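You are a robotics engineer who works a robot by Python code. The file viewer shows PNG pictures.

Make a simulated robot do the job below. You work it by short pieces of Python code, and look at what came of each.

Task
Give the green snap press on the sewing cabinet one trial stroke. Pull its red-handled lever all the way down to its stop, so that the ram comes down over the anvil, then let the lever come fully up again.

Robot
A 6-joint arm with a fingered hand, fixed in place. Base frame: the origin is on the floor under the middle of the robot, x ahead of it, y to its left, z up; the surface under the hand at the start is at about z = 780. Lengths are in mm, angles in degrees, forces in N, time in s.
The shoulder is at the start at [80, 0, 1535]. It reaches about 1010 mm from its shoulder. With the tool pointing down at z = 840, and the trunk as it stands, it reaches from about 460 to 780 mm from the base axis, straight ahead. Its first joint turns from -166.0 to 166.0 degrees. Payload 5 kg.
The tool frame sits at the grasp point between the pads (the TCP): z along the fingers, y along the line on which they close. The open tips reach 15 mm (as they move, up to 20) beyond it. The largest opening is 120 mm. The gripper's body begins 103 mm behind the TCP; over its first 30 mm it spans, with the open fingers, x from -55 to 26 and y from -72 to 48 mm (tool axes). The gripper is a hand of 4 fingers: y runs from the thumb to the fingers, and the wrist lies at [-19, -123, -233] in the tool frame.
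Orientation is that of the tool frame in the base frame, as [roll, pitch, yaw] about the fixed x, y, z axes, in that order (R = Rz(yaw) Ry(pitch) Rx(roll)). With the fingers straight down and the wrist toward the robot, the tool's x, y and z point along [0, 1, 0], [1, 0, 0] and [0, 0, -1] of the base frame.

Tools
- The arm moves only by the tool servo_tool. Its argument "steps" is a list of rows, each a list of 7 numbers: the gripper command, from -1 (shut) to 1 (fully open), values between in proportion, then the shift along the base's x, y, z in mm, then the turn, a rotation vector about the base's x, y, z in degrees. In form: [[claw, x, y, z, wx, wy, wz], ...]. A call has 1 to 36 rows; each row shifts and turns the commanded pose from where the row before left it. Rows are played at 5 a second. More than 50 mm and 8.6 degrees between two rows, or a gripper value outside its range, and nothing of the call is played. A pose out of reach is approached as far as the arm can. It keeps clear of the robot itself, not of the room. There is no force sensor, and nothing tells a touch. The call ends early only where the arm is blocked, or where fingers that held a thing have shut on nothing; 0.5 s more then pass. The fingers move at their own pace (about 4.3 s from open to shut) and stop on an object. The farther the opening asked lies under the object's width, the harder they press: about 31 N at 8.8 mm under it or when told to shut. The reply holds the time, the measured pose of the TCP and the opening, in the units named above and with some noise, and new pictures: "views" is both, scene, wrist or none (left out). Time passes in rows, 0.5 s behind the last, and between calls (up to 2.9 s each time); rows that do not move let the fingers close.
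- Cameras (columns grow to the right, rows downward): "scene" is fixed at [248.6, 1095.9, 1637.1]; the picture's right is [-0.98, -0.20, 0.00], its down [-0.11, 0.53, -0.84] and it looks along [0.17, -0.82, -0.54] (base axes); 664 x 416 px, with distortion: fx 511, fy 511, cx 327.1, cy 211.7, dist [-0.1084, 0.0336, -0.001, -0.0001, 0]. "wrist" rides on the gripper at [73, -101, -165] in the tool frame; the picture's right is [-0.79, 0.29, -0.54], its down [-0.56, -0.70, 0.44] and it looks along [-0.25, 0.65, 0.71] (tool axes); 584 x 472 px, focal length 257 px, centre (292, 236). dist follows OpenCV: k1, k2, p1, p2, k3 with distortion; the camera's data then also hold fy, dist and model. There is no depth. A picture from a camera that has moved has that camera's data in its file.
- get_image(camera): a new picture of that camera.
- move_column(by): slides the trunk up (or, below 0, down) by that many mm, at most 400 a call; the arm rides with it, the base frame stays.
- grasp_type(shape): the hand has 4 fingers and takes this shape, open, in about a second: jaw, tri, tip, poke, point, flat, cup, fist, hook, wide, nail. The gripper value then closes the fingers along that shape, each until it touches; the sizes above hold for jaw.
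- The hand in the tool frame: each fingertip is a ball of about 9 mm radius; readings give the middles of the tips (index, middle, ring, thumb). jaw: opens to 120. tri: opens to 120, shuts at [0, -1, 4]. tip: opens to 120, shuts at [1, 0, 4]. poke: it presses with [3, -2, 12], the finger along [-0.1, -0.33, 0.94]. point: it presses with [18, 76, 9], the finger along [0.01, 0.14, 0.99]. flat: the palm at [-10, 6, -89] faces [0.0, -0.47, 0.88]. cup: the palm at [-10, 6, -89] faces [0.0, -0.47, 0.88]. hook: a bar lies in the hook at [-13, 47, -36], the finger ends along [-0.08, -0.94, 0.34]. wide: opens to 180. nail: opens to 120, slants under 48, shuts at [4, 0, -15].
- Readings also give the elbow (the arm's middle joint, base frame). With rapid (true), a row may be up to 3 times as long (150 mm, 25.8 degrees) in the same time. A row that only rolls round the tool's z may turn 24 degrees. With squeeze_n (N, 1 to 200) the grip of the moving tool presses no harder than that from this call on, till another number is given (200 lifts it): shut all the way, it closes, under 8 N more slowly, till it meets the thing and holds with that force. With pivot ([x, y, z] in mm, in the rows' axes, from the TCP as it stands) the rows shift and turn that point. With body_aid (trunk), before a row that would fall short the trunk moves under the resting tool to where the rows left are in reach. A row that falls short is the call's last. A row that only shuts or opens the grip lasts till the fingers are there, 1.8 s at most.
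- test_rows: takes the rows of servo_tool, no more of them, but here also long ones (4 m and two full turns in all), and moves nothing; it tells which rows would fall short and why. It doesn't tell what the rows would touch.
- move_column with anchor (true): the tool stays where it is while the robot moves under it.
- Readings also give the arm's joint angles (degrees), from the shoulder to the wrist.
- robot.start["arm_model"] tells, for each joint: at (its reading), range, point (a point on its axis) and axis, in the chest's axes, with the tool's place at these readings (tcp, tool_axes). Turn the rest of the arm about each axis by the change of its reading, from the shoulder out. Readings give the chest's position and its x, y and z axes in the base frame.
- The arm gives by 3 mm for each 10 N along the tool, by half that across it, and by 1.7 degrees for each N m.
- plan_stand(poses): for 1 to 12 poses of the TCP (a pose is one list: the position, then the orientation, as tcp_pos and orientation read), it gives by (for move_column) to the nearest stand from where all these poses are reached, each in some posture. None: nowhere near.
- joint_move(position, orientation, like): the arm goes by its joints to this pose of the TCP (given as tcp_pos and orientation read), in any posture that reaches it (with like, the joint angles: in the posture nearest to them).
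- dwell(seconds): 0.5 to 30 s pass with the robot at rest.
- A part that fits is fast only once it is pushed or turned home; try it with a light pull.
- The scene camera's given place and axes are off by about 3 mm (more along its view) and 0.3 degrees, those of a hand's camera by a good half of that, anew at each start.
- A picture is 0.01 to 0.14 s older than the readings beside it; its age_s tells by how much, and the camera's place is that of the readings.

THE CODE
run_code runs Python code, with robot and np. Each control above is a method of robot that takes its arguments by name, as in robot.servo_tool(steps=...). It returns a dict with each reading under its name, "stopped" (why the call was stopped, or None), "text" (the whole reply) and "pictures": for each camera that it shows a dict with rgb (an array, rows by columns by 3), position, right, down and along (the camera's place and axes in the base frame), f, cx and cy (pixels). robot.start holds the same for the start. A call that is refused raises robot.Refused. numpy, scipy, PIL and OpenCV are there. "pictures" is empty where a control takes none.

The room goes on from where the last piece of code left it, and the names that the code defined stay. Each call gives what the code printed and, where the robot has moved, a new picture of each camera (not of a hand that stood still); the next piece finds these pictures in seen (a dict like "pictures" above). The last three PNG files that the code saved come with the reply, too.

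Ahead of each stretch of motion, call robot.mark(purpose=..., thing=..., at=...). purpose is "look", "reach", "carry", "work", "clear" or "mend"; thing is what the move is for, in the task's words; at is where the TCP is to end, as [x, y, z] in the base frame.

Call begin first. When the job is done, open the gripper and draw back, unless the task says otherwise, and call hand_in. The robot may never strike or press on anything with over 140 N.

Request:
begin()

```text
The code runs in /workdir/runs/start0.
clock: 0.0
tcp_pos: [614.1, 366.5, 1316.9]
orientation: [179.9, -0.1, 90.0]
width: 119.8
shape: jaw
fingertips: [[7.6, 68.2, 4.2], [-14.5, 68.8, 4.9], [-35.3, 68.3, -0.2], [-0.1, -69.0, 2.1]]
joint angles: [-40.2, 46.7, 0.0, 100.9, -25.4, -115.2, 22.5]
elbow: [327.0, 211.0, 1283.6]
trunk travel left (down, up): [-814.0, 26.0]
chest position: [-0.4, 0.7, 1536.2]
chest axes: [[1.0, 0.0, -0.0001], [0.0, 1.0, -0.0001], [0.0001, 0.0001, 1.0]]
at 0 s; pictures: scene, wrist
```

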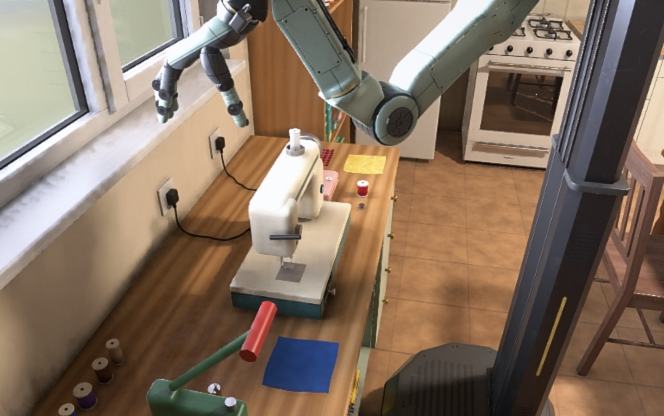

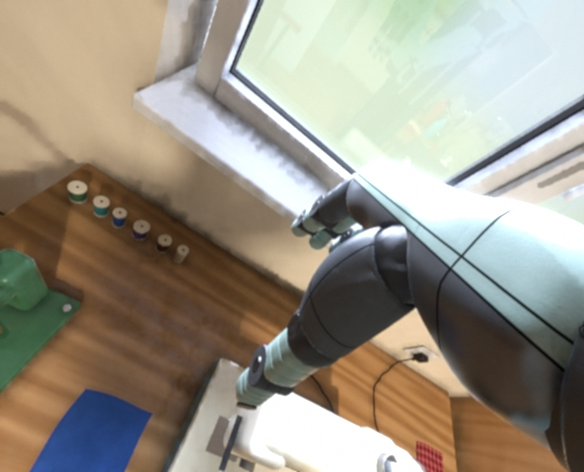

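```python
from PIL import Image
import cv2
s=robot.start
print({k:v for k,v in s.items() if k not in('pictures','text')})
for n,p in s['pictures'].items():
    print(n,{k:v for k,v in p.items() if k!='rgb'})
im=Image.fromarray(s['pictures']['scene']['rgb'])
im.crop((100,270,380,416)).resize((1400,730),Image.BICUBIC).save('a.png')
im.resize((1328,832),Image.BICUBIC).save('b.png')
Image.fromarray(s['pictures']['wrist']['rgb']).resize((1168,944),Image.BICUBIC).save('c.png')
```

```text
{'stopped': None, 'clock': 0.0, 'tcp_pos': [614.1, 366.5, 1316.9], 'orientation': [179.9, -0.1, 90.0], 'width': 119.8, 'shape': 'jaw', 'fingertips': [[7.6, 68.2, 4.2], [-14.5, 68.8, 4.9], [-35.3, 68.3, -0.2], [-0.1, -69.0, 2.1]], 'joint angles': [-40.2, 46.7, 0.0, 100.9, -25.4, -115.2, 22.5], 'elbow': [327.0, 211.0, 1283.6], 'trunk travel left (down, up)': [-814.0, 26.0], 'chest position': [-0.4, 0.7, 1536.2], 'chest axes': [[1.0, 0.0, -0.0001], [0.0, 1.0, -0.0001], [0.0001, 0.0001, 1.0]], 'arm_model': {'at': [-40.16, 46.66, 0.0, 100.88, -25.42, -115.17, 22.52], 'range': [[-164.0, 164.0], [-66.0, 124.0], [0.0, 0.0], [2.0, 147.0], [-164.0, 164.0], [-115.0, 115.0], [-172.0, 172.0]], 'point': [[79.8, -0.2, 105.1], [79.8, -0.2, 0.1], [147.7, 57.1, -83.7], [326.5, 207.9, -251.1], [396.0, 266.6, -180.1], [490.8, 346.5, 14.9], [533.0, 346.6, -40.9]], 'axis': [[0.0001, 0.0001, -1.0], [0.6449, -0.7643, 0.0], [0.0, 0.0, 0.0], [0.6449, -0.7643, 0.0], [0.4101, 0.346, 0.8439], [0.3057, -0.9239, 0.2302], [0.6034, 0.0009, -0.7975]], 'slides': [False, False, False, False, False, False, False], 'tcp': [614.2, 366.2, -217.8], 'tool_axes': [[-0.0003, 1.0, 0.0009], [1.0, 0.0003, 0.0019], [0.0019, 0.0009, -1.0]]}}
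scene {'position': array([ 248.6, 1095.9, 1637.1]), 'right': array([-0.9791, -0.2032,  0.    ]), 'down': array([-0.1104,  0.5319, -0.8396]), 'along': array([ 0.1706, -0.8221, -0.5432]), 'f': 511.0, 'cx': 327.1, 'cy': 211.7, 'fy': 511.0, 'dist': array([-1.084e-01,  3.360e-02, -1.000e-03, -1.000e-04,  0.000e+00]), 'model': 'radial', 'age_s': 0.084}
wrist {'position': array([ 513. ,  438.4, 1481.4]), 'right': array([ 0.2878, -0.7896,  0.542 ]), 'down': array([-0.7   , -0.5597, -0.4435]), 'along': array([ 0.6535, -0.2518, -0.7138]), 'f': 257.3, 'cx': 292.0, 'cy': 236.0, 'age_s': 0.037}
at 0 s; pictures: a.png, b.png, c.png
```

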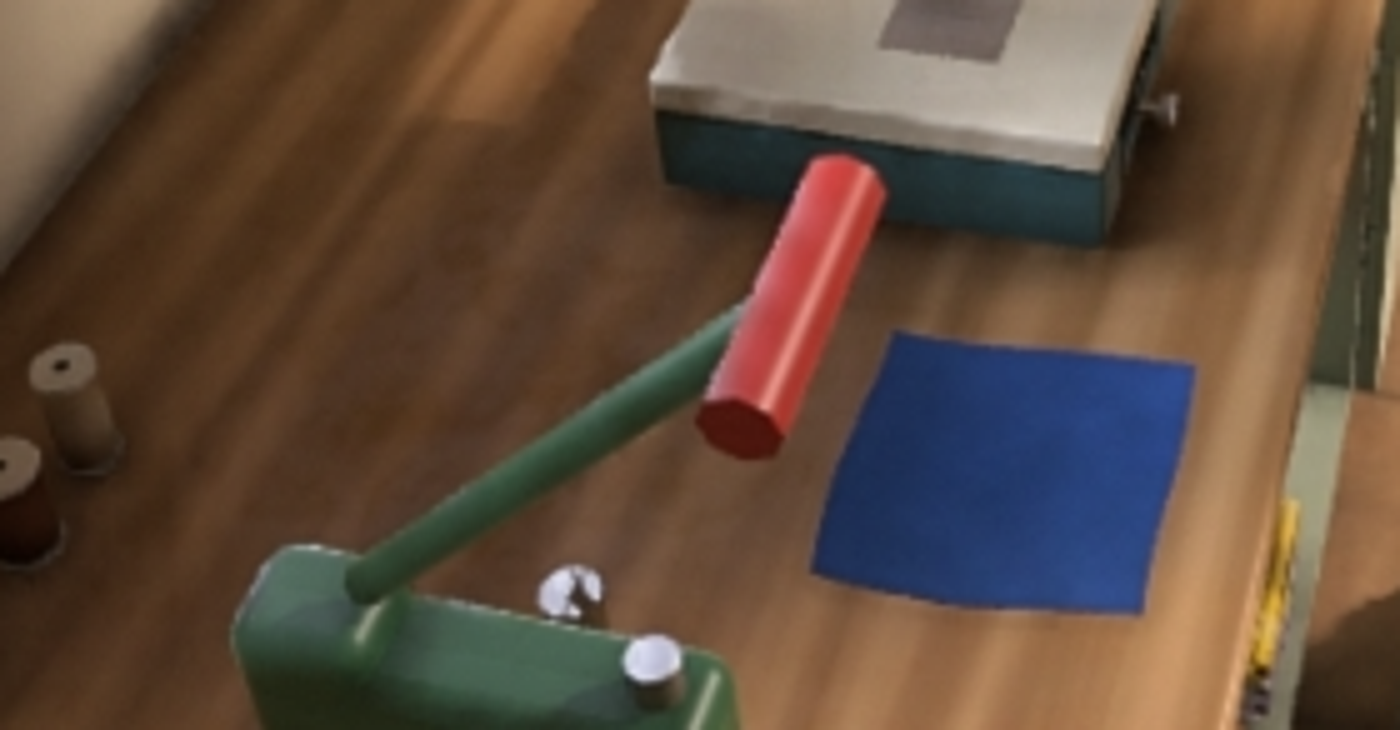

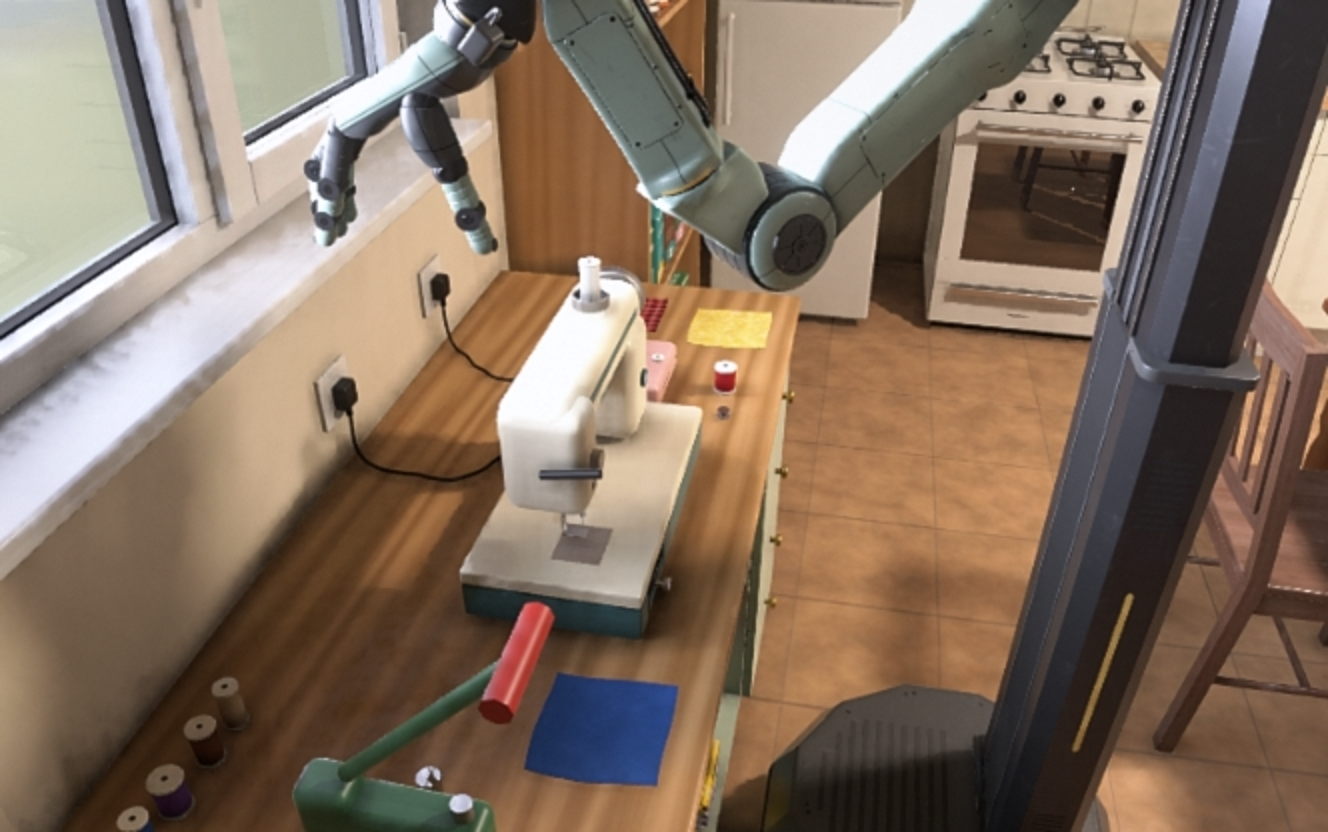

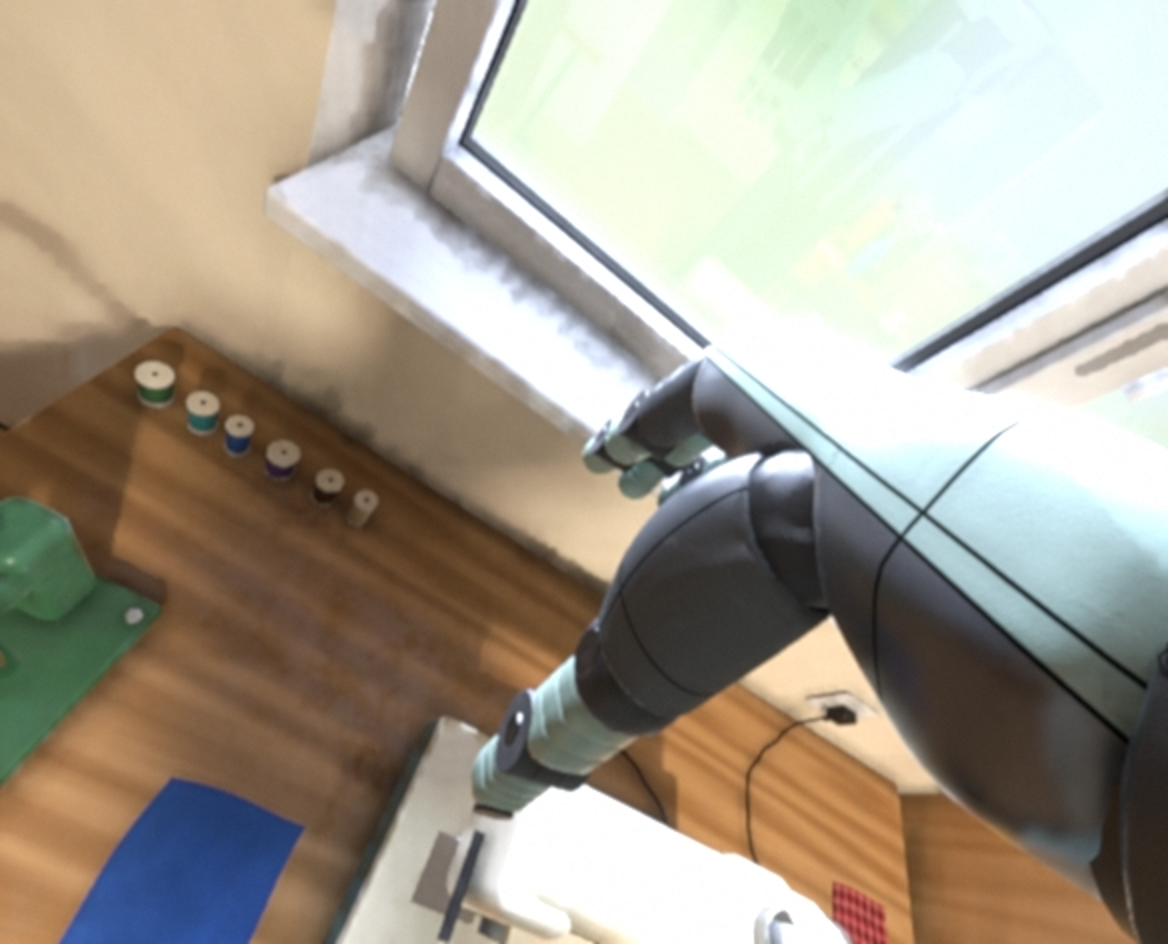

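```python
from scipy.spatial.transform import Rotation as Rot
np.set_printoptions(precision=2,suppress=True)
def ray(p,u,v):
    if 'dist' in p and p['dist'] is not None:
        K=np.array([[p['f'],0,p['cx']],[0,p.get('fy',p['f']),p['cy']],[0,0,1.]])
        x,y=cv2.undistortPoints(np.array([[[u,v]]],float),K,np.array(p['dist'],float))[0,0]
    else:
        x,y=(u-p['cx'])/p['f'],(v-p['cy'])/p['f']
    d=x*np.array(p['right'])+y*np.array(p['down'])+np.array(p['along'])
    return np.array(p['position'],float),d/np.linalg.norm(d)
def onplane(p,u,v,val,ax=2):
    o,d=ray(p,u,v); return o+d*(val-o[ax])/d[ax]
def proj(p,P):
    P=np.atleast_2d(np.array(P,float))-p['position']
    c=np.stack([P@p['right'],P@p['down'],P@p['along']],1)
    K=np.array([[p['f'],0,p['cx']],[0,p.get('fy',p['f']),p['cy']],[0,0,1.]])
    return cv2.projectPoints(c,np.zeros(3),np.zeros(3),K,np.array(p.get('dist',np.zeros(5)),float))[0][:,0]
def tri(*obs):
    A=np.zeros((3,3));b=np.zeros(3);rs=[]
    for p,u,v in obs:
        o,d=ray(p,u,v);M=np.eye(3)-np.outer(d,d);A+=M;b+=M@o;rs.append((o,M))
    X=np.linalg.solve(A,b)
    return X,[float(np.linalg.norm(M@(X-o))) for o,M in rs]
S0=s['pictures']['scene'];W0=s['pictures']['wrist']
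print('cloth',tri((S0,278.5,336),(W0,151.5,413.5)),tri((S0,262,384),(W0,86,389)))
print('spool',tri((S0,112,343),(W0,182,250)),tri((S0,82.5,388.5),(W0,141,226)))
print('base corner',onplane(W0,80,303,790),onplane(W0,0,390,790),onplane(W0,67,308,795), onplane(S0,214,388,795))
print('bolt',tri((S0,214,388),(W0,67,308)))
print('col foot',onplane(W0,25,309,790),onplane(W0,47,290,790))
for y in (540,560,580,600,620,640):
    print(y,'root',onplane(S0,172.5,385.5,y,1),'handle',onplane(S0,258.5,330,y,1),'ram',onplane(S0,230,401,y,1))
```

```text
cloth (array([519.92, 328.34, 781.58]), [0.25001520640361646, 0.2500152064033818]) (array([516.43, 462.06, 779.35]), [0.029255908842602145, 0.029255908842742692])
spool (array([839.47, 475.  , 837.38]), [0.5082130792067491, 0.5082130792068674]) (array([841.35, 588.3 , 827.76]), [1.2458692543527825, 1.2458692543529484])
base corner [639.86 575.52 790.  ] [473.07 572.53 790.  ] [620.76 585.98 795.  ] [602.67 504.16 795.  ]
bolt (array([589.21, 562.68, 874.78]), [19.553345829066586, 19.553345829066444])
col foot [590.05 639.98 790.  ] [634.53 638.35 790.  ]
540 root [670.08 540.   827.9 ] handle [ 478.57  540.   1024.13] ram [553.   540.   814.86]
560 root [654.91 560.   857.02] handle [ 470.29  560.   1046.18] ram [542.05 560.   844.45]
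580 root [639.75 580.   886.13] handle [ 462.02  580.   1068.24] ram [531.09 580.   874.03]
600 root [624.59 600.   915.24] handle [ 453.75  600.   1090.29] ram [520.14 600.   903.61]
620 root [609.42 620.   944.36] handle [ 445.47  620.   1112.34] ram [509.19 620.   933.19]
640 root [594.26 640.   973.47] handle [ 437.2  640.  1134.4] ram [498.24 640.   962.78]
at 0 s; pictures: none, as the robot has not moved
```

```python
def zoom(p,box,k,name,pts=None):
    rgb=p['rgb'] if isinstance(p,dict) else p
    im=Image.fromarray(np.clip(rgb,0,255).astype(np.uint8)).crop(box); im=im.resize((im.width*k,im.height*k),Image.BICUBIC)
    a=np.array(im)
    if pts is not None:
        for u,v in pts:
            cv2.circle(a,(int((u+.5-box[0])*k),int((v+.5-box[1])*k)),2,(255,255,0),-1)
    Image.fromarray(a).save(name)
def avg(cam,n=6):
    ps=[robot.get_image(camera=cam)['pictures'][cam] for i in range(n)]
    p=dict(ps[-1]);p['rgb']=np.mean([q['rgb'].astype(float) for q in ps],0).astype(np.uint8);return p
S0a=avg('scene',4)
zoom(S0a,(135,290,295,416),8,'a.png')
zoom(W0,(0,230,120,400),6,'b.png')
```

```text
at 0 s; pictures: a.png, b.png
```

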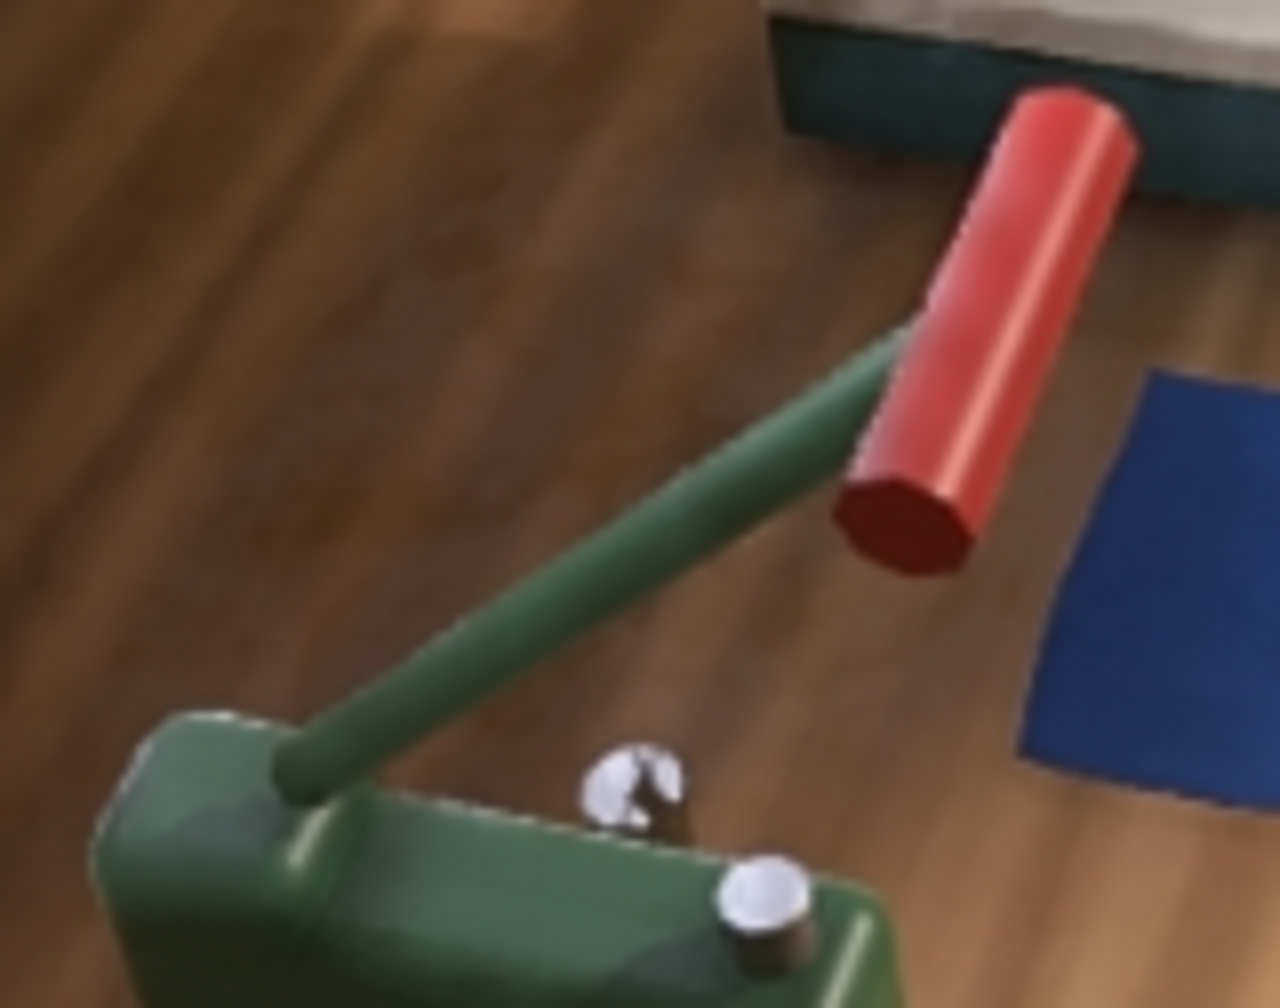

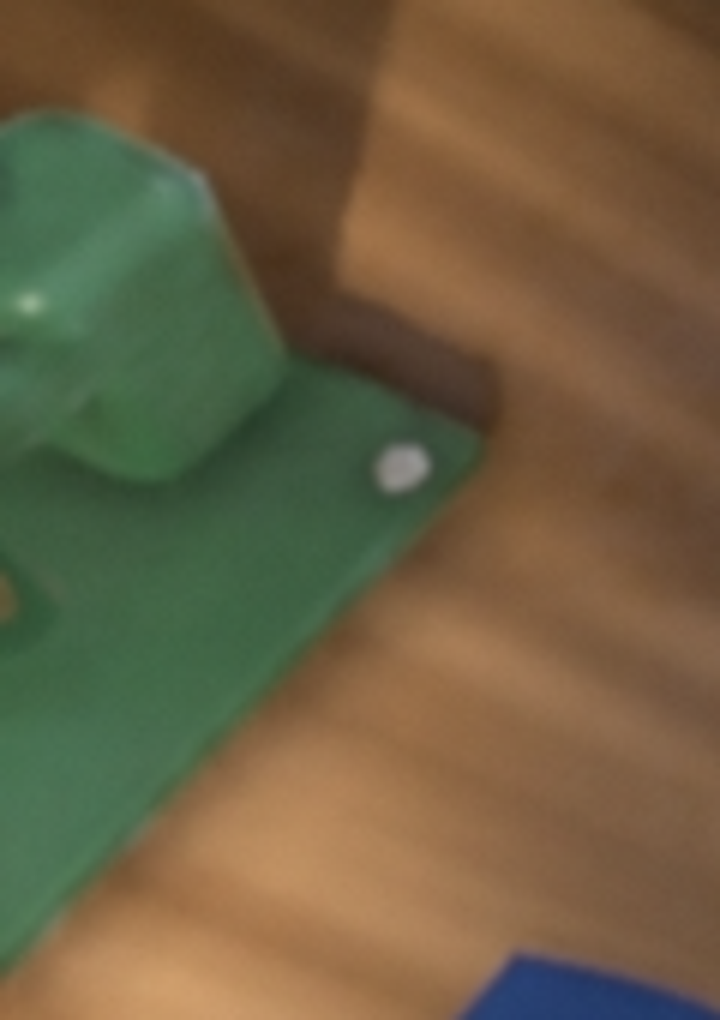

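```python
print(tri((S0,158,379),(W0,32.5,260)), tri((S0,147,398),(W0,8,249)))
for y in (640,650,660):
    print(y,'root',onplane(S0,172.5,386,y,1),'ram',onplane(S0,230,401,y,1))
    # handle: two ends symmetric about y
    for hl in (40,45,50,55):
        print('   ',hl,onplane(S0,247.8,355.3,y+hl,1),onplane(S0,268.5,306.5,y-hl,1))
def Rp(p,yaw=0):  # p = pitch of fingers forward from straight down
    R0=np.array([[0,1,0],[1,0,0],[0,0,-1.]]).T
    return Rot.from_euler('z',yaw,degrees=True).as_matrix()@Rot.from_euler('y',-p,degrees=True).as_matrix()@R0
def eul(R): return Rot.from_matrix(R).as_euler('xyz',degrees=True)
print(Rp(45))
piv=np.array([588,650,988.]);L=220
for off in (0,15,30,45):
    poses=[]
    for th in (46,30,15,0,-10):
        P=piv+L*np.array([-np.cos(np.radians(th)),0,np.sin(np.radians(th))])
        poses.append(list(map(float,[*P,*eul(Rp(90-th-off))])))
    r=robot.plan_stand(poses=poses);print(off,r['text'])
```

```text
(array([627.76, 630.97, 969.64]), [2.4248055408391727, 2.4248055408391096]) (array([628.25, 666.59, 965.69]), [0.8936978696643008, 0.8936978696643383])
640 root [594.52 640.   972.15] ram [498.24 640.   962.78]
    40 [ 439.27  680.   1128.06] [ 435.    600.   1140.89]
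    45 [ 436.98  685.   1134.18] [ 436.88  595.   1135.89]
    50 [ 434.69  690.   1140.3 ] [ 438.76  590.   1130.88]
    55 [ 432.4   695.   1146.42] [ 440.63  585.   1125.88]
650 root [586.93 650.   986.73] ram [492.76 650.   977.57]
    40 [ 434.69  690.   1140.3 ] [ 431.24  610.   1150.89]
    45 [ 432.4   695.   1146.42] [ 433.12  605.   1145.89]
    50 [ 430.1   700.   1152.54] [ 435.    600.   1140.89]
    55 [ 427.81  705.   1158.66] [ 436.88  595.   1135.89]
660 root [ 579.34  660.   1001.32] ram [487.29 660.   992.36]
    40 [ 430.1   700.   1152.54] [ 427.48  620.   1160.9 ]
    45 [ 427.81  705.   1158.66] [ 429.36  615.   1155.9 ]
    50 [ 425.52  710.   1164.78] [ 431.24  610.   1150.89]
    55 [ 423.23  715.   1170.89] [ 433.12  605.   1145.89]
[[ 0.    0.71  0.71]
 [ 1.    0.    0.  ]
 [ 0.    0.71 -0.71]]
0 by: -500.0
15 by: -500.0
30 by: -400.0
45 by: -300.0
at 0 s; pictures: scene, wrist
```

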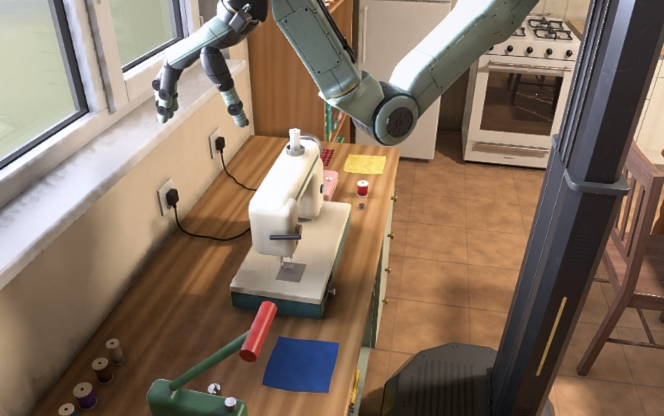

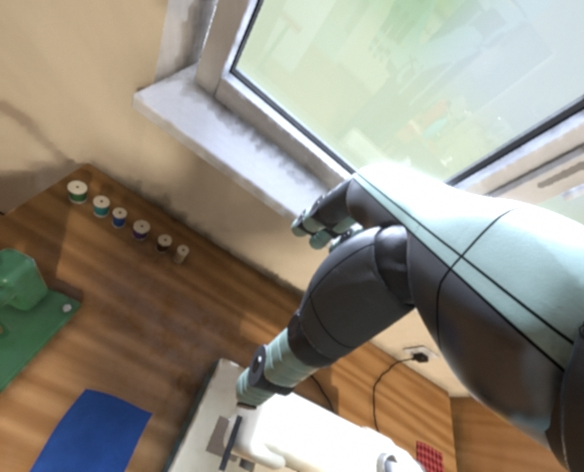

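```python
from scipy.optimize import least_squares
am=s['arm_model'];at=np.array(am['at']);pts=np.array(am['point']);axs=np.array(am['axis']);rng=np.array(am['range'])
idx=[0,1,3,4,5,6]
def fk(q,cz=1536.2):
    R=np.eye(3);t=np.zeros(3);J=[]
    for i in range(7):
        J.append(R@pts[i]+t)
        Ri=Rot.from_rotvec(axs[i]*np.radians(q[i]-at[i])).as_matrix()
        t=t+R@(pts[i]-Ri@pts[i]);R=R@Ri
    c=np.array([0,0,cz-1])
    return R@np.array(am['tcp'])+t+c,R@np.array(am['tool_axes']).T,np.array(J)+c
def ik(P,R,q0,cz):
    def f(x):
        q=np.zeros(7);q[idx]=x;p,r,_=fk(q,cz)
        return np.r_[p-P,300*Rot.from_matrix(r@R.T).as_rotvec()]
    r=least_squares(f,np.array(q0)[idx]);q=np.zeros(7);q[idx]=r.x
    return q,np.linalg.norm(r.fun)
def H(th): return piv+L*np.array([-np.cos(np.radians(th)),0,np.sin(np.radians(th))])
for off in (0,15,30):
  for dz in (-300,-400,-500):
    print('off',off,'dz',dz);q=at.copy();cz=1536+dz
    Rg=Rp(44-off)
    for P,R in [(H(46)-100*Rg[:,2],Rg)]+[(H(th),Rp(90-th-off)) for th in (46,23,0,-10)]:
        q,e=ik(P,R,q,cz);print('   ',q.round(0),round(e,1),'elbow',fk(q,cz)[2][3].round(0))
```

```text
off 0 dz -300
    [-87.  61.   0.  77. -82. -95.  42.] 0.0 elbow [ 101.  375. 1074.]
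    [-81.  55.   0.  75. -77. -89.  48.] 0.0 elbow [ 139.  352. 1036.]
    [ -86.   42.    0.   70. -102.  -81.   69.] 0.0 elbow [101. 302. 960.]
    [ -85.   43.    0.   37. -127.  -92.  101.] 0.0 elbow [107. 304. 963.]
    [ -83.   49.    0.   12. -135. -103.  116.] 20.1 elbow [123. 331. 999.]
off 0 dz -400
    [-87.  72.   0.  71. -82. -95.  36.] 0.0 elbow [ 102.  399. 1049.]
    [-81.  65.   0.  73. -77. -91.  41.] 0.0 elbow [143. 380. 999.]
    [ -86.   48.    0.   76. -100.  -79.   57.] 0.0 elbow [102. 328. 893.]
    [ -85.   40.    0.   59. -126.  -80.   86.] 0.0 elbow [105. 290. 848.]
    [ -82.   42.    0.   42. -137.  -89.   99.] 0.0 elbow [119. 299. 859.]
off 0 dz -500
    [-87.  85.   0.  60. -82. -96.  34.] 0.0 elbow [ 103.  408. 1041.]
    [-81.  77.   0.  67. -77. -92.  36.] 0.0 elbow [146. 399. 979.]
    [-86.  57.   0.  77. -98. -78.  47.] 0.0 elbow [105. 360. 843.]
    [ -85.   43.    0.   71. -123.  -72.   73.] 0.0 elbow [107. 305. 764.]
    [ -82.   41.    0.   61. -136.  -76.   87.] 0.0 elbow [119. 293. 753.]
off 15 dz -300
    [ -82.   70.    0.   72.  -69. -104.   39.] 0.0 elbow [ 134.  393. 1134.]
    [-78.  62.   0.  73. -65. -99.  44.] 0.0 elbow [ 159.  369. 1077.]
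    [-86.  46.   0.  74. -87. -87.  59.] 0.0 elbow [103. 319. 981.]
    [ -87.   40.    0.   54. -112.  -86.   88.] 0.0 elbow [ 94. 289. 947.]
    [ -86.   45.    0.   30. -122.  -94.  105.] 0.0 elbow [104. 314. 974.]
off 15 dz -400
    [ -82.   83.    0.   62.  -70. -105.   36.] 0.0 elbow [ 135.  405. 1123.]
    [ -78.   73.    0.   68.  -66. -101.   39.] 0.0 elbow [ 164.  391. 1051.]
    [-86.  54.   0.  77. -86. -88.  49.] 0.0 elbow [106. 350. 926.]
    [ -87.   41.    0.   68. -110.  -80.   73.] 0.0 elbow [ 95. 297. 855.]
    [ -86.   40.    0.   57. -122.  -83.   87.] 0.0 elbow [102. 290. 847.]
off 15 dz -500
    [ -82.   99.    0.   43.  -69. -104.   39.] 0.0 elbow [ 134.  393. 1134.]
    [ -78.   86.    0.   57.  -66. -102.   37.] 0.0 elbow [ 165.  400. 1043.]
    [-86.  63.   0.  76. -86. -88.  41.] 0.0 elbow [108. 380. 888.]
    [ -87.   47.    0.   75. -108.  -76.   61.] 0.0 elbow [ 96. 322. 783.]
    [ -86.   42.    0.   69. -119.  -75.   74.] 0.0 elbow [103. 301. 760.]
off 30 dz -300
    [ -76.   79.    0.   62.  -55. -112.   41.] 0.0 elbow [ 177.  395. 1198.]
    [ -74.   69.    0.   68.  -52. -108.   44.] 0.0 elbow [ 188.  378. 1123.]
    [-84.  51.   0.  76. -74. -95.  52.] 0.0 elbow [ 116.  339. 1010.]
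    [-88.  40.   0.  64. -96. -86.  76.] 0.0 elbow [ 91. 292. 949.]
    [ -87.   40.    0.   51. -107.  -87.   90.] 0.0 elbow [ 94. 291. 948.]
off 30 dz -400
    [ -76.   94.    0.   46.  -54. -112.   42.] 0.0 elbow [ 176.  392. 1202.]
    [ -74.   81.    0.   59.  -53. -110.   41.] 0.0 elbow [ 192.  392. 1107.]
    [-84.  60.   0.  76. -75. -97.  44.] 0.0 elbow [119. 370. 966.]
    [-88.  45.   0.  74. -95. -85.  62.] 0.0 elbow [ 92. 313. 872.]
    [ -87.   41.    0.   66. -106.  -83.   75.] 0.0 elbow [ 94. 295. 852.]
off 30 dz -500
    [ -76.  117.    0.   12.  -51. -103.   52.] 10.8 elbow [ 162.  337. 1252.]
    [-74. 124.   0. -19. -48. -87.  69.] 0.0 elbow [ 167.  305. 1293.]
    [-84. 125.   0. -48. -76. -81. 101.] 0.0 elbow [ 113.  310. 1300.]
    [-88. 111.   0. -54. -97. -92. 123.] 0.0 elbow [  94.  367. 1215.]
    [ -87.  102.    0.  -51. -105.  -98.  128.] 0.0 elbow [  99.  390. 1157.]
at 0 s; pictures: none, as the robot has not moved
```

```python
def Rof(r): return Rot.from_euler('xyz',r['orientation'],degrees=True).as_matrix()
def line(P0,R0,P1,R1,n,g0,g1=None):
    g1=g0 if g1 is None else g1
    t=np.linspace(0,1,n+1);u=0.5-0.5*np.cos(np.pi*t);u=0.75*u+0.25*t
    w=Rot.from_matrix(R1@R0.T).as_rotvec(degrees=True)
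    return [[float(g0+(g1-g0)*t[i+1]),*map(float,(np.array(P1)-P0)*(u[i+1]-u[i])),*map(float,w*(u[i+1]-u[i]))] for i in range(n)]
Rg=Rp(34);Ppre=H(46)+np.array([0,10,0])-100*Rg[:,2]
P0=np.array(s['tcp_pos']);R0=Rof(s)
rows=line(P0,R0,Ppre,Rg,14,1,0.4)
print(Ppre);print(robot.test_rows(steps=rows)['text'])
q=at.copy()
for dz in (0,-100,-200,-300,-400):
    q,e=ik(Ppre,Rg,q,1536+dz);print(dz,q.round(0),e,fk(q,1536+dz)[2][3])
```

```text
[ 379.26  660.   1229.16]
every row is in reach
fingertips at the last pose, as now bent (base frame): [[438.0, 668.0, 1264.0], [440.0, 646.0, 1264.0], [437.0, 624.0, 1268.0], [323.0, 660.0, 1189.0]]
0 [-84.  44.   0.  66. -70. -91.  69.] 4.1265309562992383e-13 [ 112.45  310.47 1271.12]
-100 [-84.  50.   0.  72. -71. -95.  57.] 2.5044904069257392e-11 [ 115.02  334.97 1203.4 ]
-200 [-84.  58.   0.  74. -72. -98.  48.] 2.9231610132574672e-12 [ 118.11  364.42 1153.86]
-300 [ -84.   68.    0.   71.  -73. -100.   41.] 5.80588055126994e-12 [ 120.85  390.57 1121.63]
-400 [ -84.   81.    0.   62.  -74. -102.   38.] 4.4690873628259285e-11 [ 122.42  405.53 1106.31]
at 0 s; pictures: scene, wrist
```

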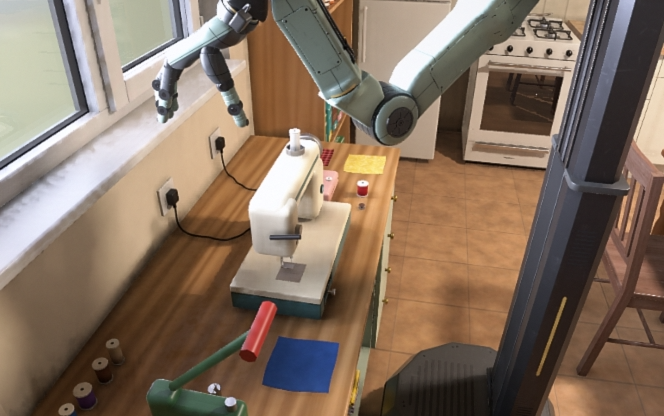

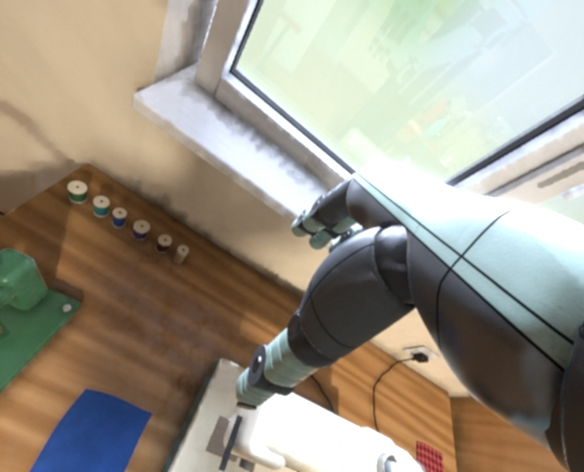

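```python
robot.mark(purpose='reach',thing='red handle of the snap press lever',at=[float(x) for x in Ppre])
rows=line(P0,R0,Ppre,Rg,14,1,0.2)
r=robot.servo_tool(steps=rows,views='both');print(r['text'])
W1=r['pictures']['wrist'];S1=r['pictures']['scene']
zoom(W1,(60,250,330,472),5,'a.png')
```

```text
clock: 3.3
tcp_pos: [378.7, 661.4, 1229.4]
orientation: [145.6, 0.3, 89.9]
width: 59.5
shape: jaw
fingertips: [[8.1, 36.6, 4.8], [-14.5, 42.0, 4.3], [-35.3, 45.7, -0.2], [1.1, -35.1, 2.7]]
joint angles: [-84.1, 44.5, 0.0, 65.6, -70.6, -91.2, 68.9]
elbow: [112.6, 310.9, 1274.0]
joints allow a turn about the tool's z of: [40.0, -180.0]
trunk travel left (down, up): [-814.0, 26.0]
chest position: [-0.6, 1.0, 1536.2]
chest axes: [[1.0, 0.0, 0.0], [0.0, 1.0, -0.0003], [0.0, 0.0003, 1.0]]
at 3 s; pictures: scene, wrist, a.png
```

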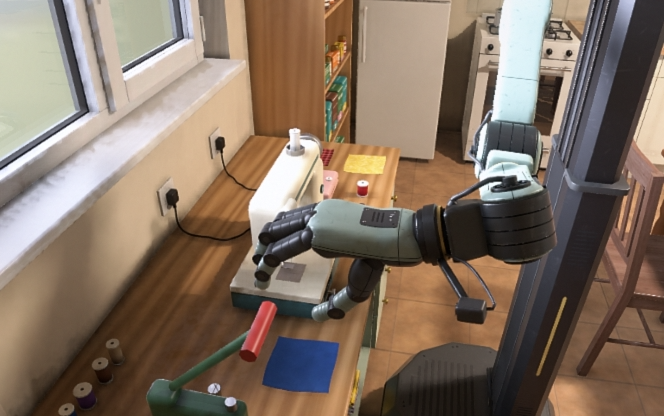

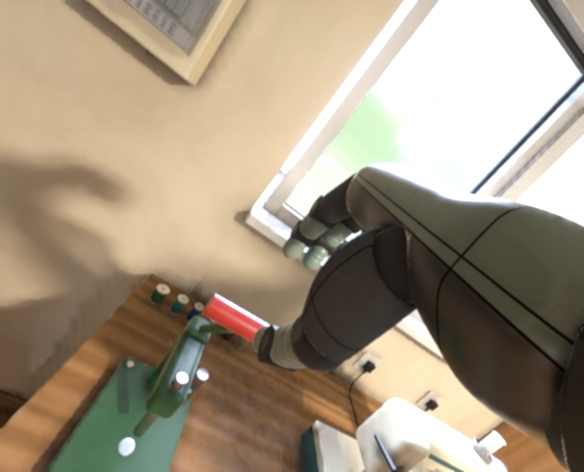

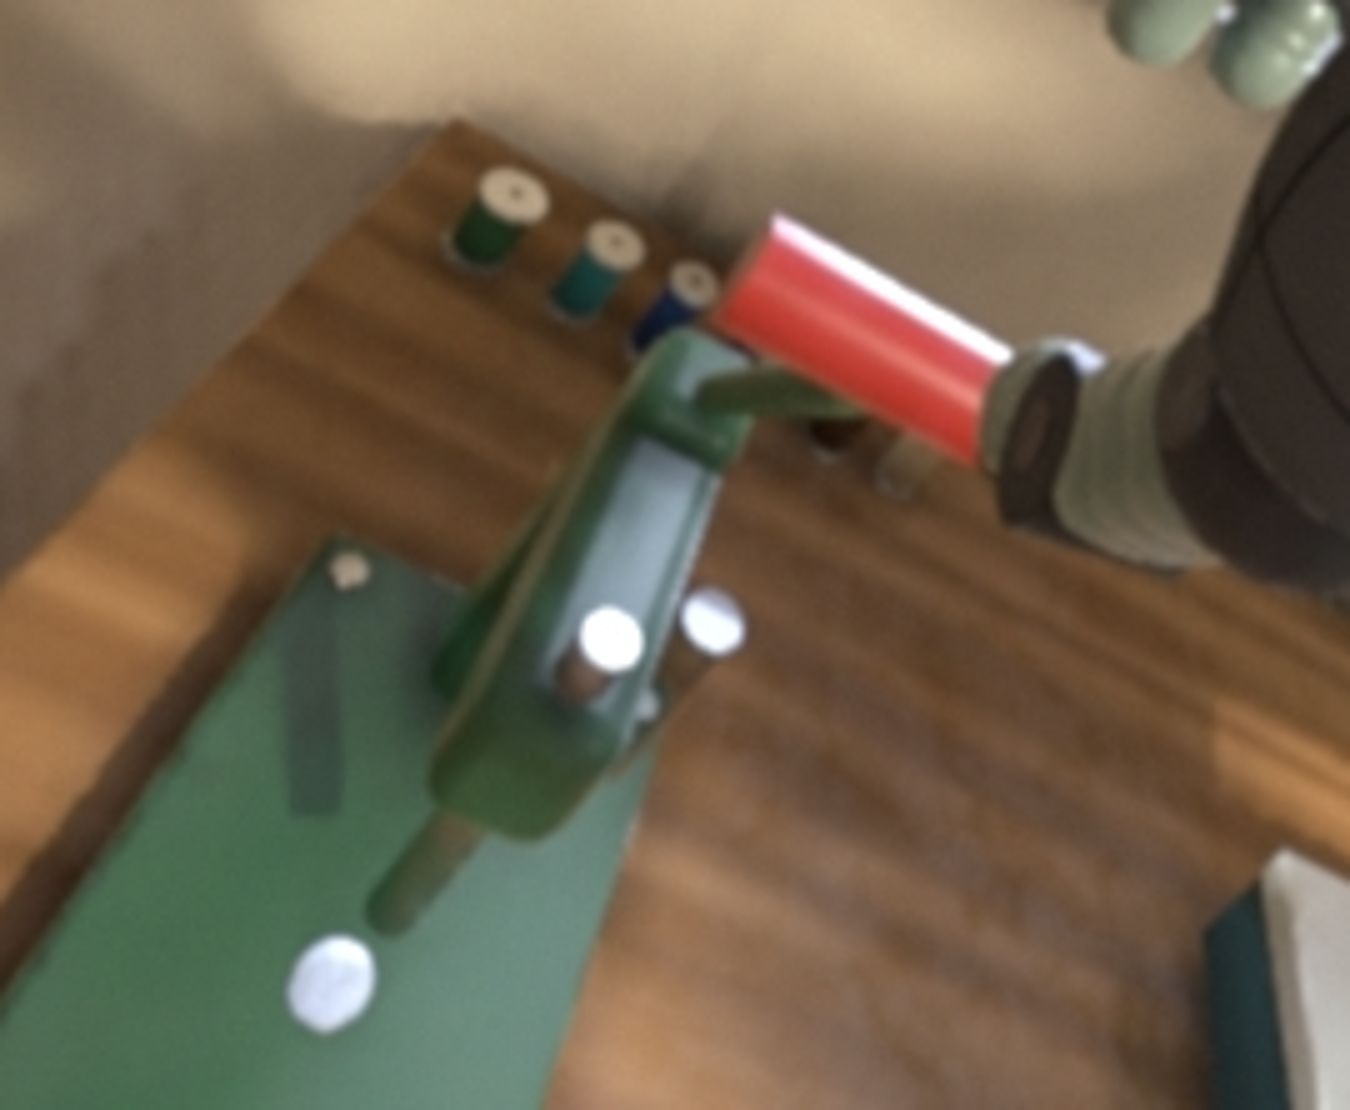

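```python
W1=avg('wrist',4);S1=avg('scene',3)
print(robot.get_image(camera='wrist')['text'])
zoom(W1,(110,285,280,465),7,'a.png')
def z5(x,y): return (60+x/5-.5,250+y/5-.5)
def z8(x,y): return (135+x/8-.5,290+y/8-.5)
print('ram top',tri((S0a,*z8(764,893)),(W1,*z5(611,637))))
print('side',tri((S0a,*z8(633,787)),(W1,*z5(714,621))))
print('root',tri((S0a,*z8(298,772)),(W1,*z5(708,398))))
print('cap',tri((S0a,*z8(904,525)),(W1,*z5(745,268))))
print('anvil',onplane(W1,*z5(332,983),650,1),'ram bottom',onplane(W1,*z5(392,910),650,1))
print('bolt',onplane(W1,*z5(350,570),800),onplane(W0,66.5,307.5,800))
print('base edges',[onplane(W1,*z5(*p),796) for p in [(330,540),(0,1025),(635,830),(548,1100)]])
```

```text
taken
ram top (array([491.86, 651.51, 978.46]), [0.6735700786724386, 0.6735700786725435])
side (array([537.13, 614.66, 951.2 ]), [0.773431714319637, 0.7734317143195993])
root (array([587.24, 651.55, 985.43]), [2.010445777314719, 2.010445777314781])
cap (array([ 432.45,  695.58, 1146.31]), [0.7183412871701134, 0.7183412871700919])
anvil [496.09 650.   799.41] ram bottom [495.59 650.   839.92]
bolt [625.14 716.16 800.  ] [620.37 586.24 800.  ]
base edges [array([636.61, 729.18, 796.  ]), array([462.21, 727.02, 796.  ]), array([579.42, 569.08, 796.  ]), array([488.88, 568.96, 796.  ])]
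at 3 s; pictures: a.png
```

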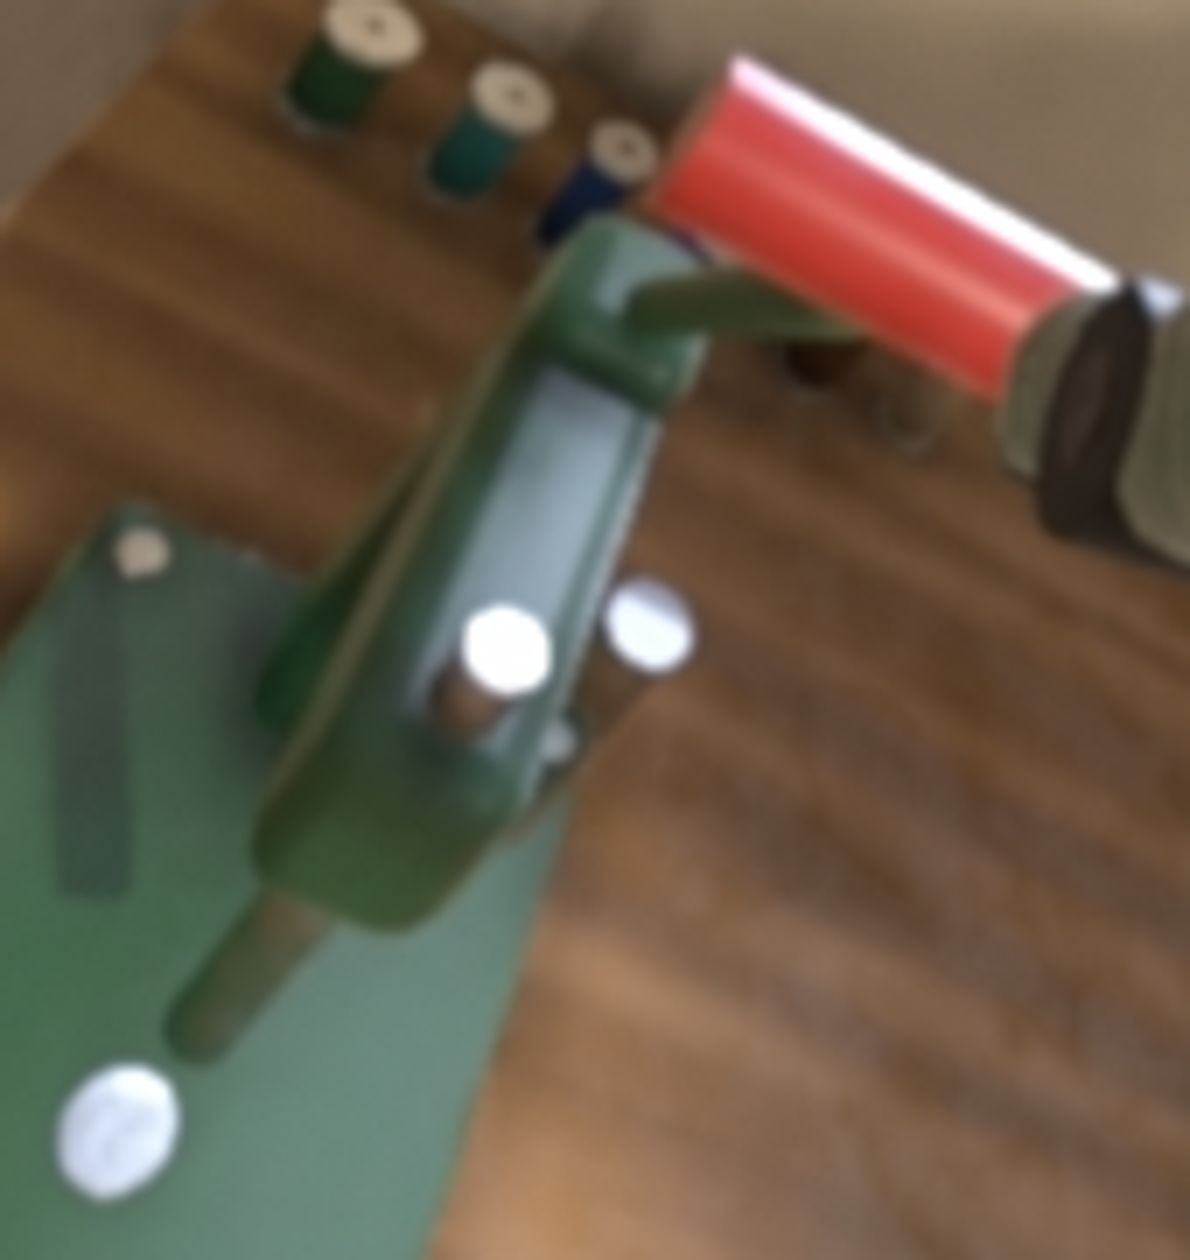

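```python
robot.mark(purpose='reach',thing='red handle of the snap press lever',at=[float(x) for x in Ppre])
r=robot.move_column(by=-400,anchor=True);print(r['text'])
```

```text
clock: 9.8
tcp_pos: [378.9, 661.4, 1230.2]
orientation: [145.7, 0.3, 89.9]
width: 71.7
shape: jaw
fingertips: [[8.0, 45.0, 5.3], [-13.5, 45.2, 4.1], [-35.3, 45.7, -0.2], [-0.3, -46.0, 4.2]]
joint angles: [-84.1, 80.3, 0.0, 62.2, -73.9, -101.3, 37.9]
elbow: [121.8, 404.4, 1106.5]
trunk travel left (down, up): [-414.0, 426.0]
chest position: [-0.9, -1.1, 1136.7]
chest axes: [[1.0, 0.0, 0.0], [0.0, 1.0, -0.0003], [0.0, 0.0003, 1.0]]
at 10 s; pictures: scene, wrist
```

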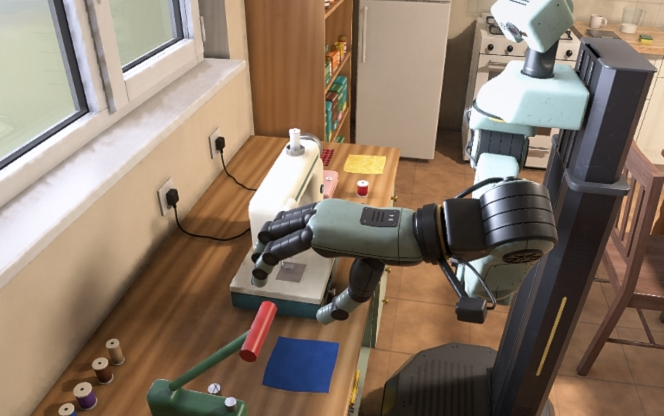

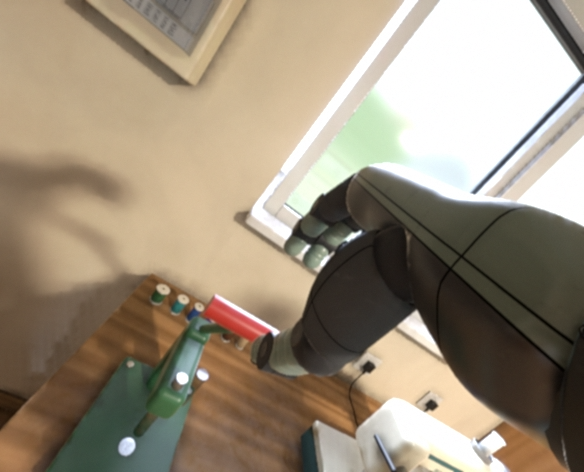

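```python
W2=seen['wrist']
H0=np.array([433.,651,1146]);piv=np.array([586.,651,986.5])
Pg=H0+np.array([0,10,0])+2*Rg[:,2]
robot.mark(purpose='reach',thing='red handle of the snap press lever',at=[float(x) for x in Pg])
rows=line(np.array(r['tcp_pos']),Rof(r),Pg,Rg,8,0.2,-0.1)
r=robot.servo_tool(steps=rows,views='both');print(r['text'])
zoom(r['pictures']['scene'],(135,270,355,416),5,'a.png')
err=np.array(r['tcp_pos'])-Pg;print(err)
if np.linalg.norm(err)<4:
    r=robot.servo_tool(steps=[[-1,0,0,0,0,0,0]],views='both');print(r['text'])
    zoom(r['pictures']['scene'],(135,270,355,416),5,'b.png')
```

```text
clock: 11.7
tcp_pos: [434.9, 660.0, 1143.9]
orientation: [146.1, -0.1, 90.1]
width: 53.7
shape: jaw
fingertips: [[8.0, 35.6, 5.3], [-15.0, 37.2, 4.4], [-35.0, 37.1, 0.1], [0.4, -36.5, 4.0]]
joint angles: [-79.1, 70.8, 0.0, 67.5, -69.2, -97.2, 41.2]
elbow: [156.1, 390.6, 1041.9]
joints allow a turn about the tool's z of: [40.0, -150.0]
trunk travel left (down, up): [-414.0, 426.0]
chest position: [-0.9, -1.1, 1136.8]
chest axes: [[1.0, 0.0, 0.0], [0.0, 1.0, -0.0003], [0.0, 0.0003, 1.0]]
[ 0.78 -1.   -0.44]
clock: 13.9
tcp_pos: [436.1, 659.9, 1141.8]
orientation: [146.1, 0.0, 90.1]
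width: 16.6
shape: jaw
fingertips: [[8.1, 16.7, 5.8], [-14.1, 17.2, 3.5], [-34.7, 18.1, -0.4], [0.6, -17.9, 2.5]]
joint angles: [-79.0, 70.6, 0.0, 67.9, -69.1, -97.1, 41.0]
elbow: [159.5, 393.5, 1038.0]
joints allow a turn about the tool's z of: [40.0, -150.0]
trunk travel left (down, up): [-414.0, 426.0]
chest position: [0.5, 0.5, 1137.4]
chest axes: [[1.0, -0.0002, -0.0005], [0.0002, 1.0, -0.0003], [0.0005, 0.0003, 1.0]]
at 14 s; pictures: scene, wrist, a.png, b.png
```

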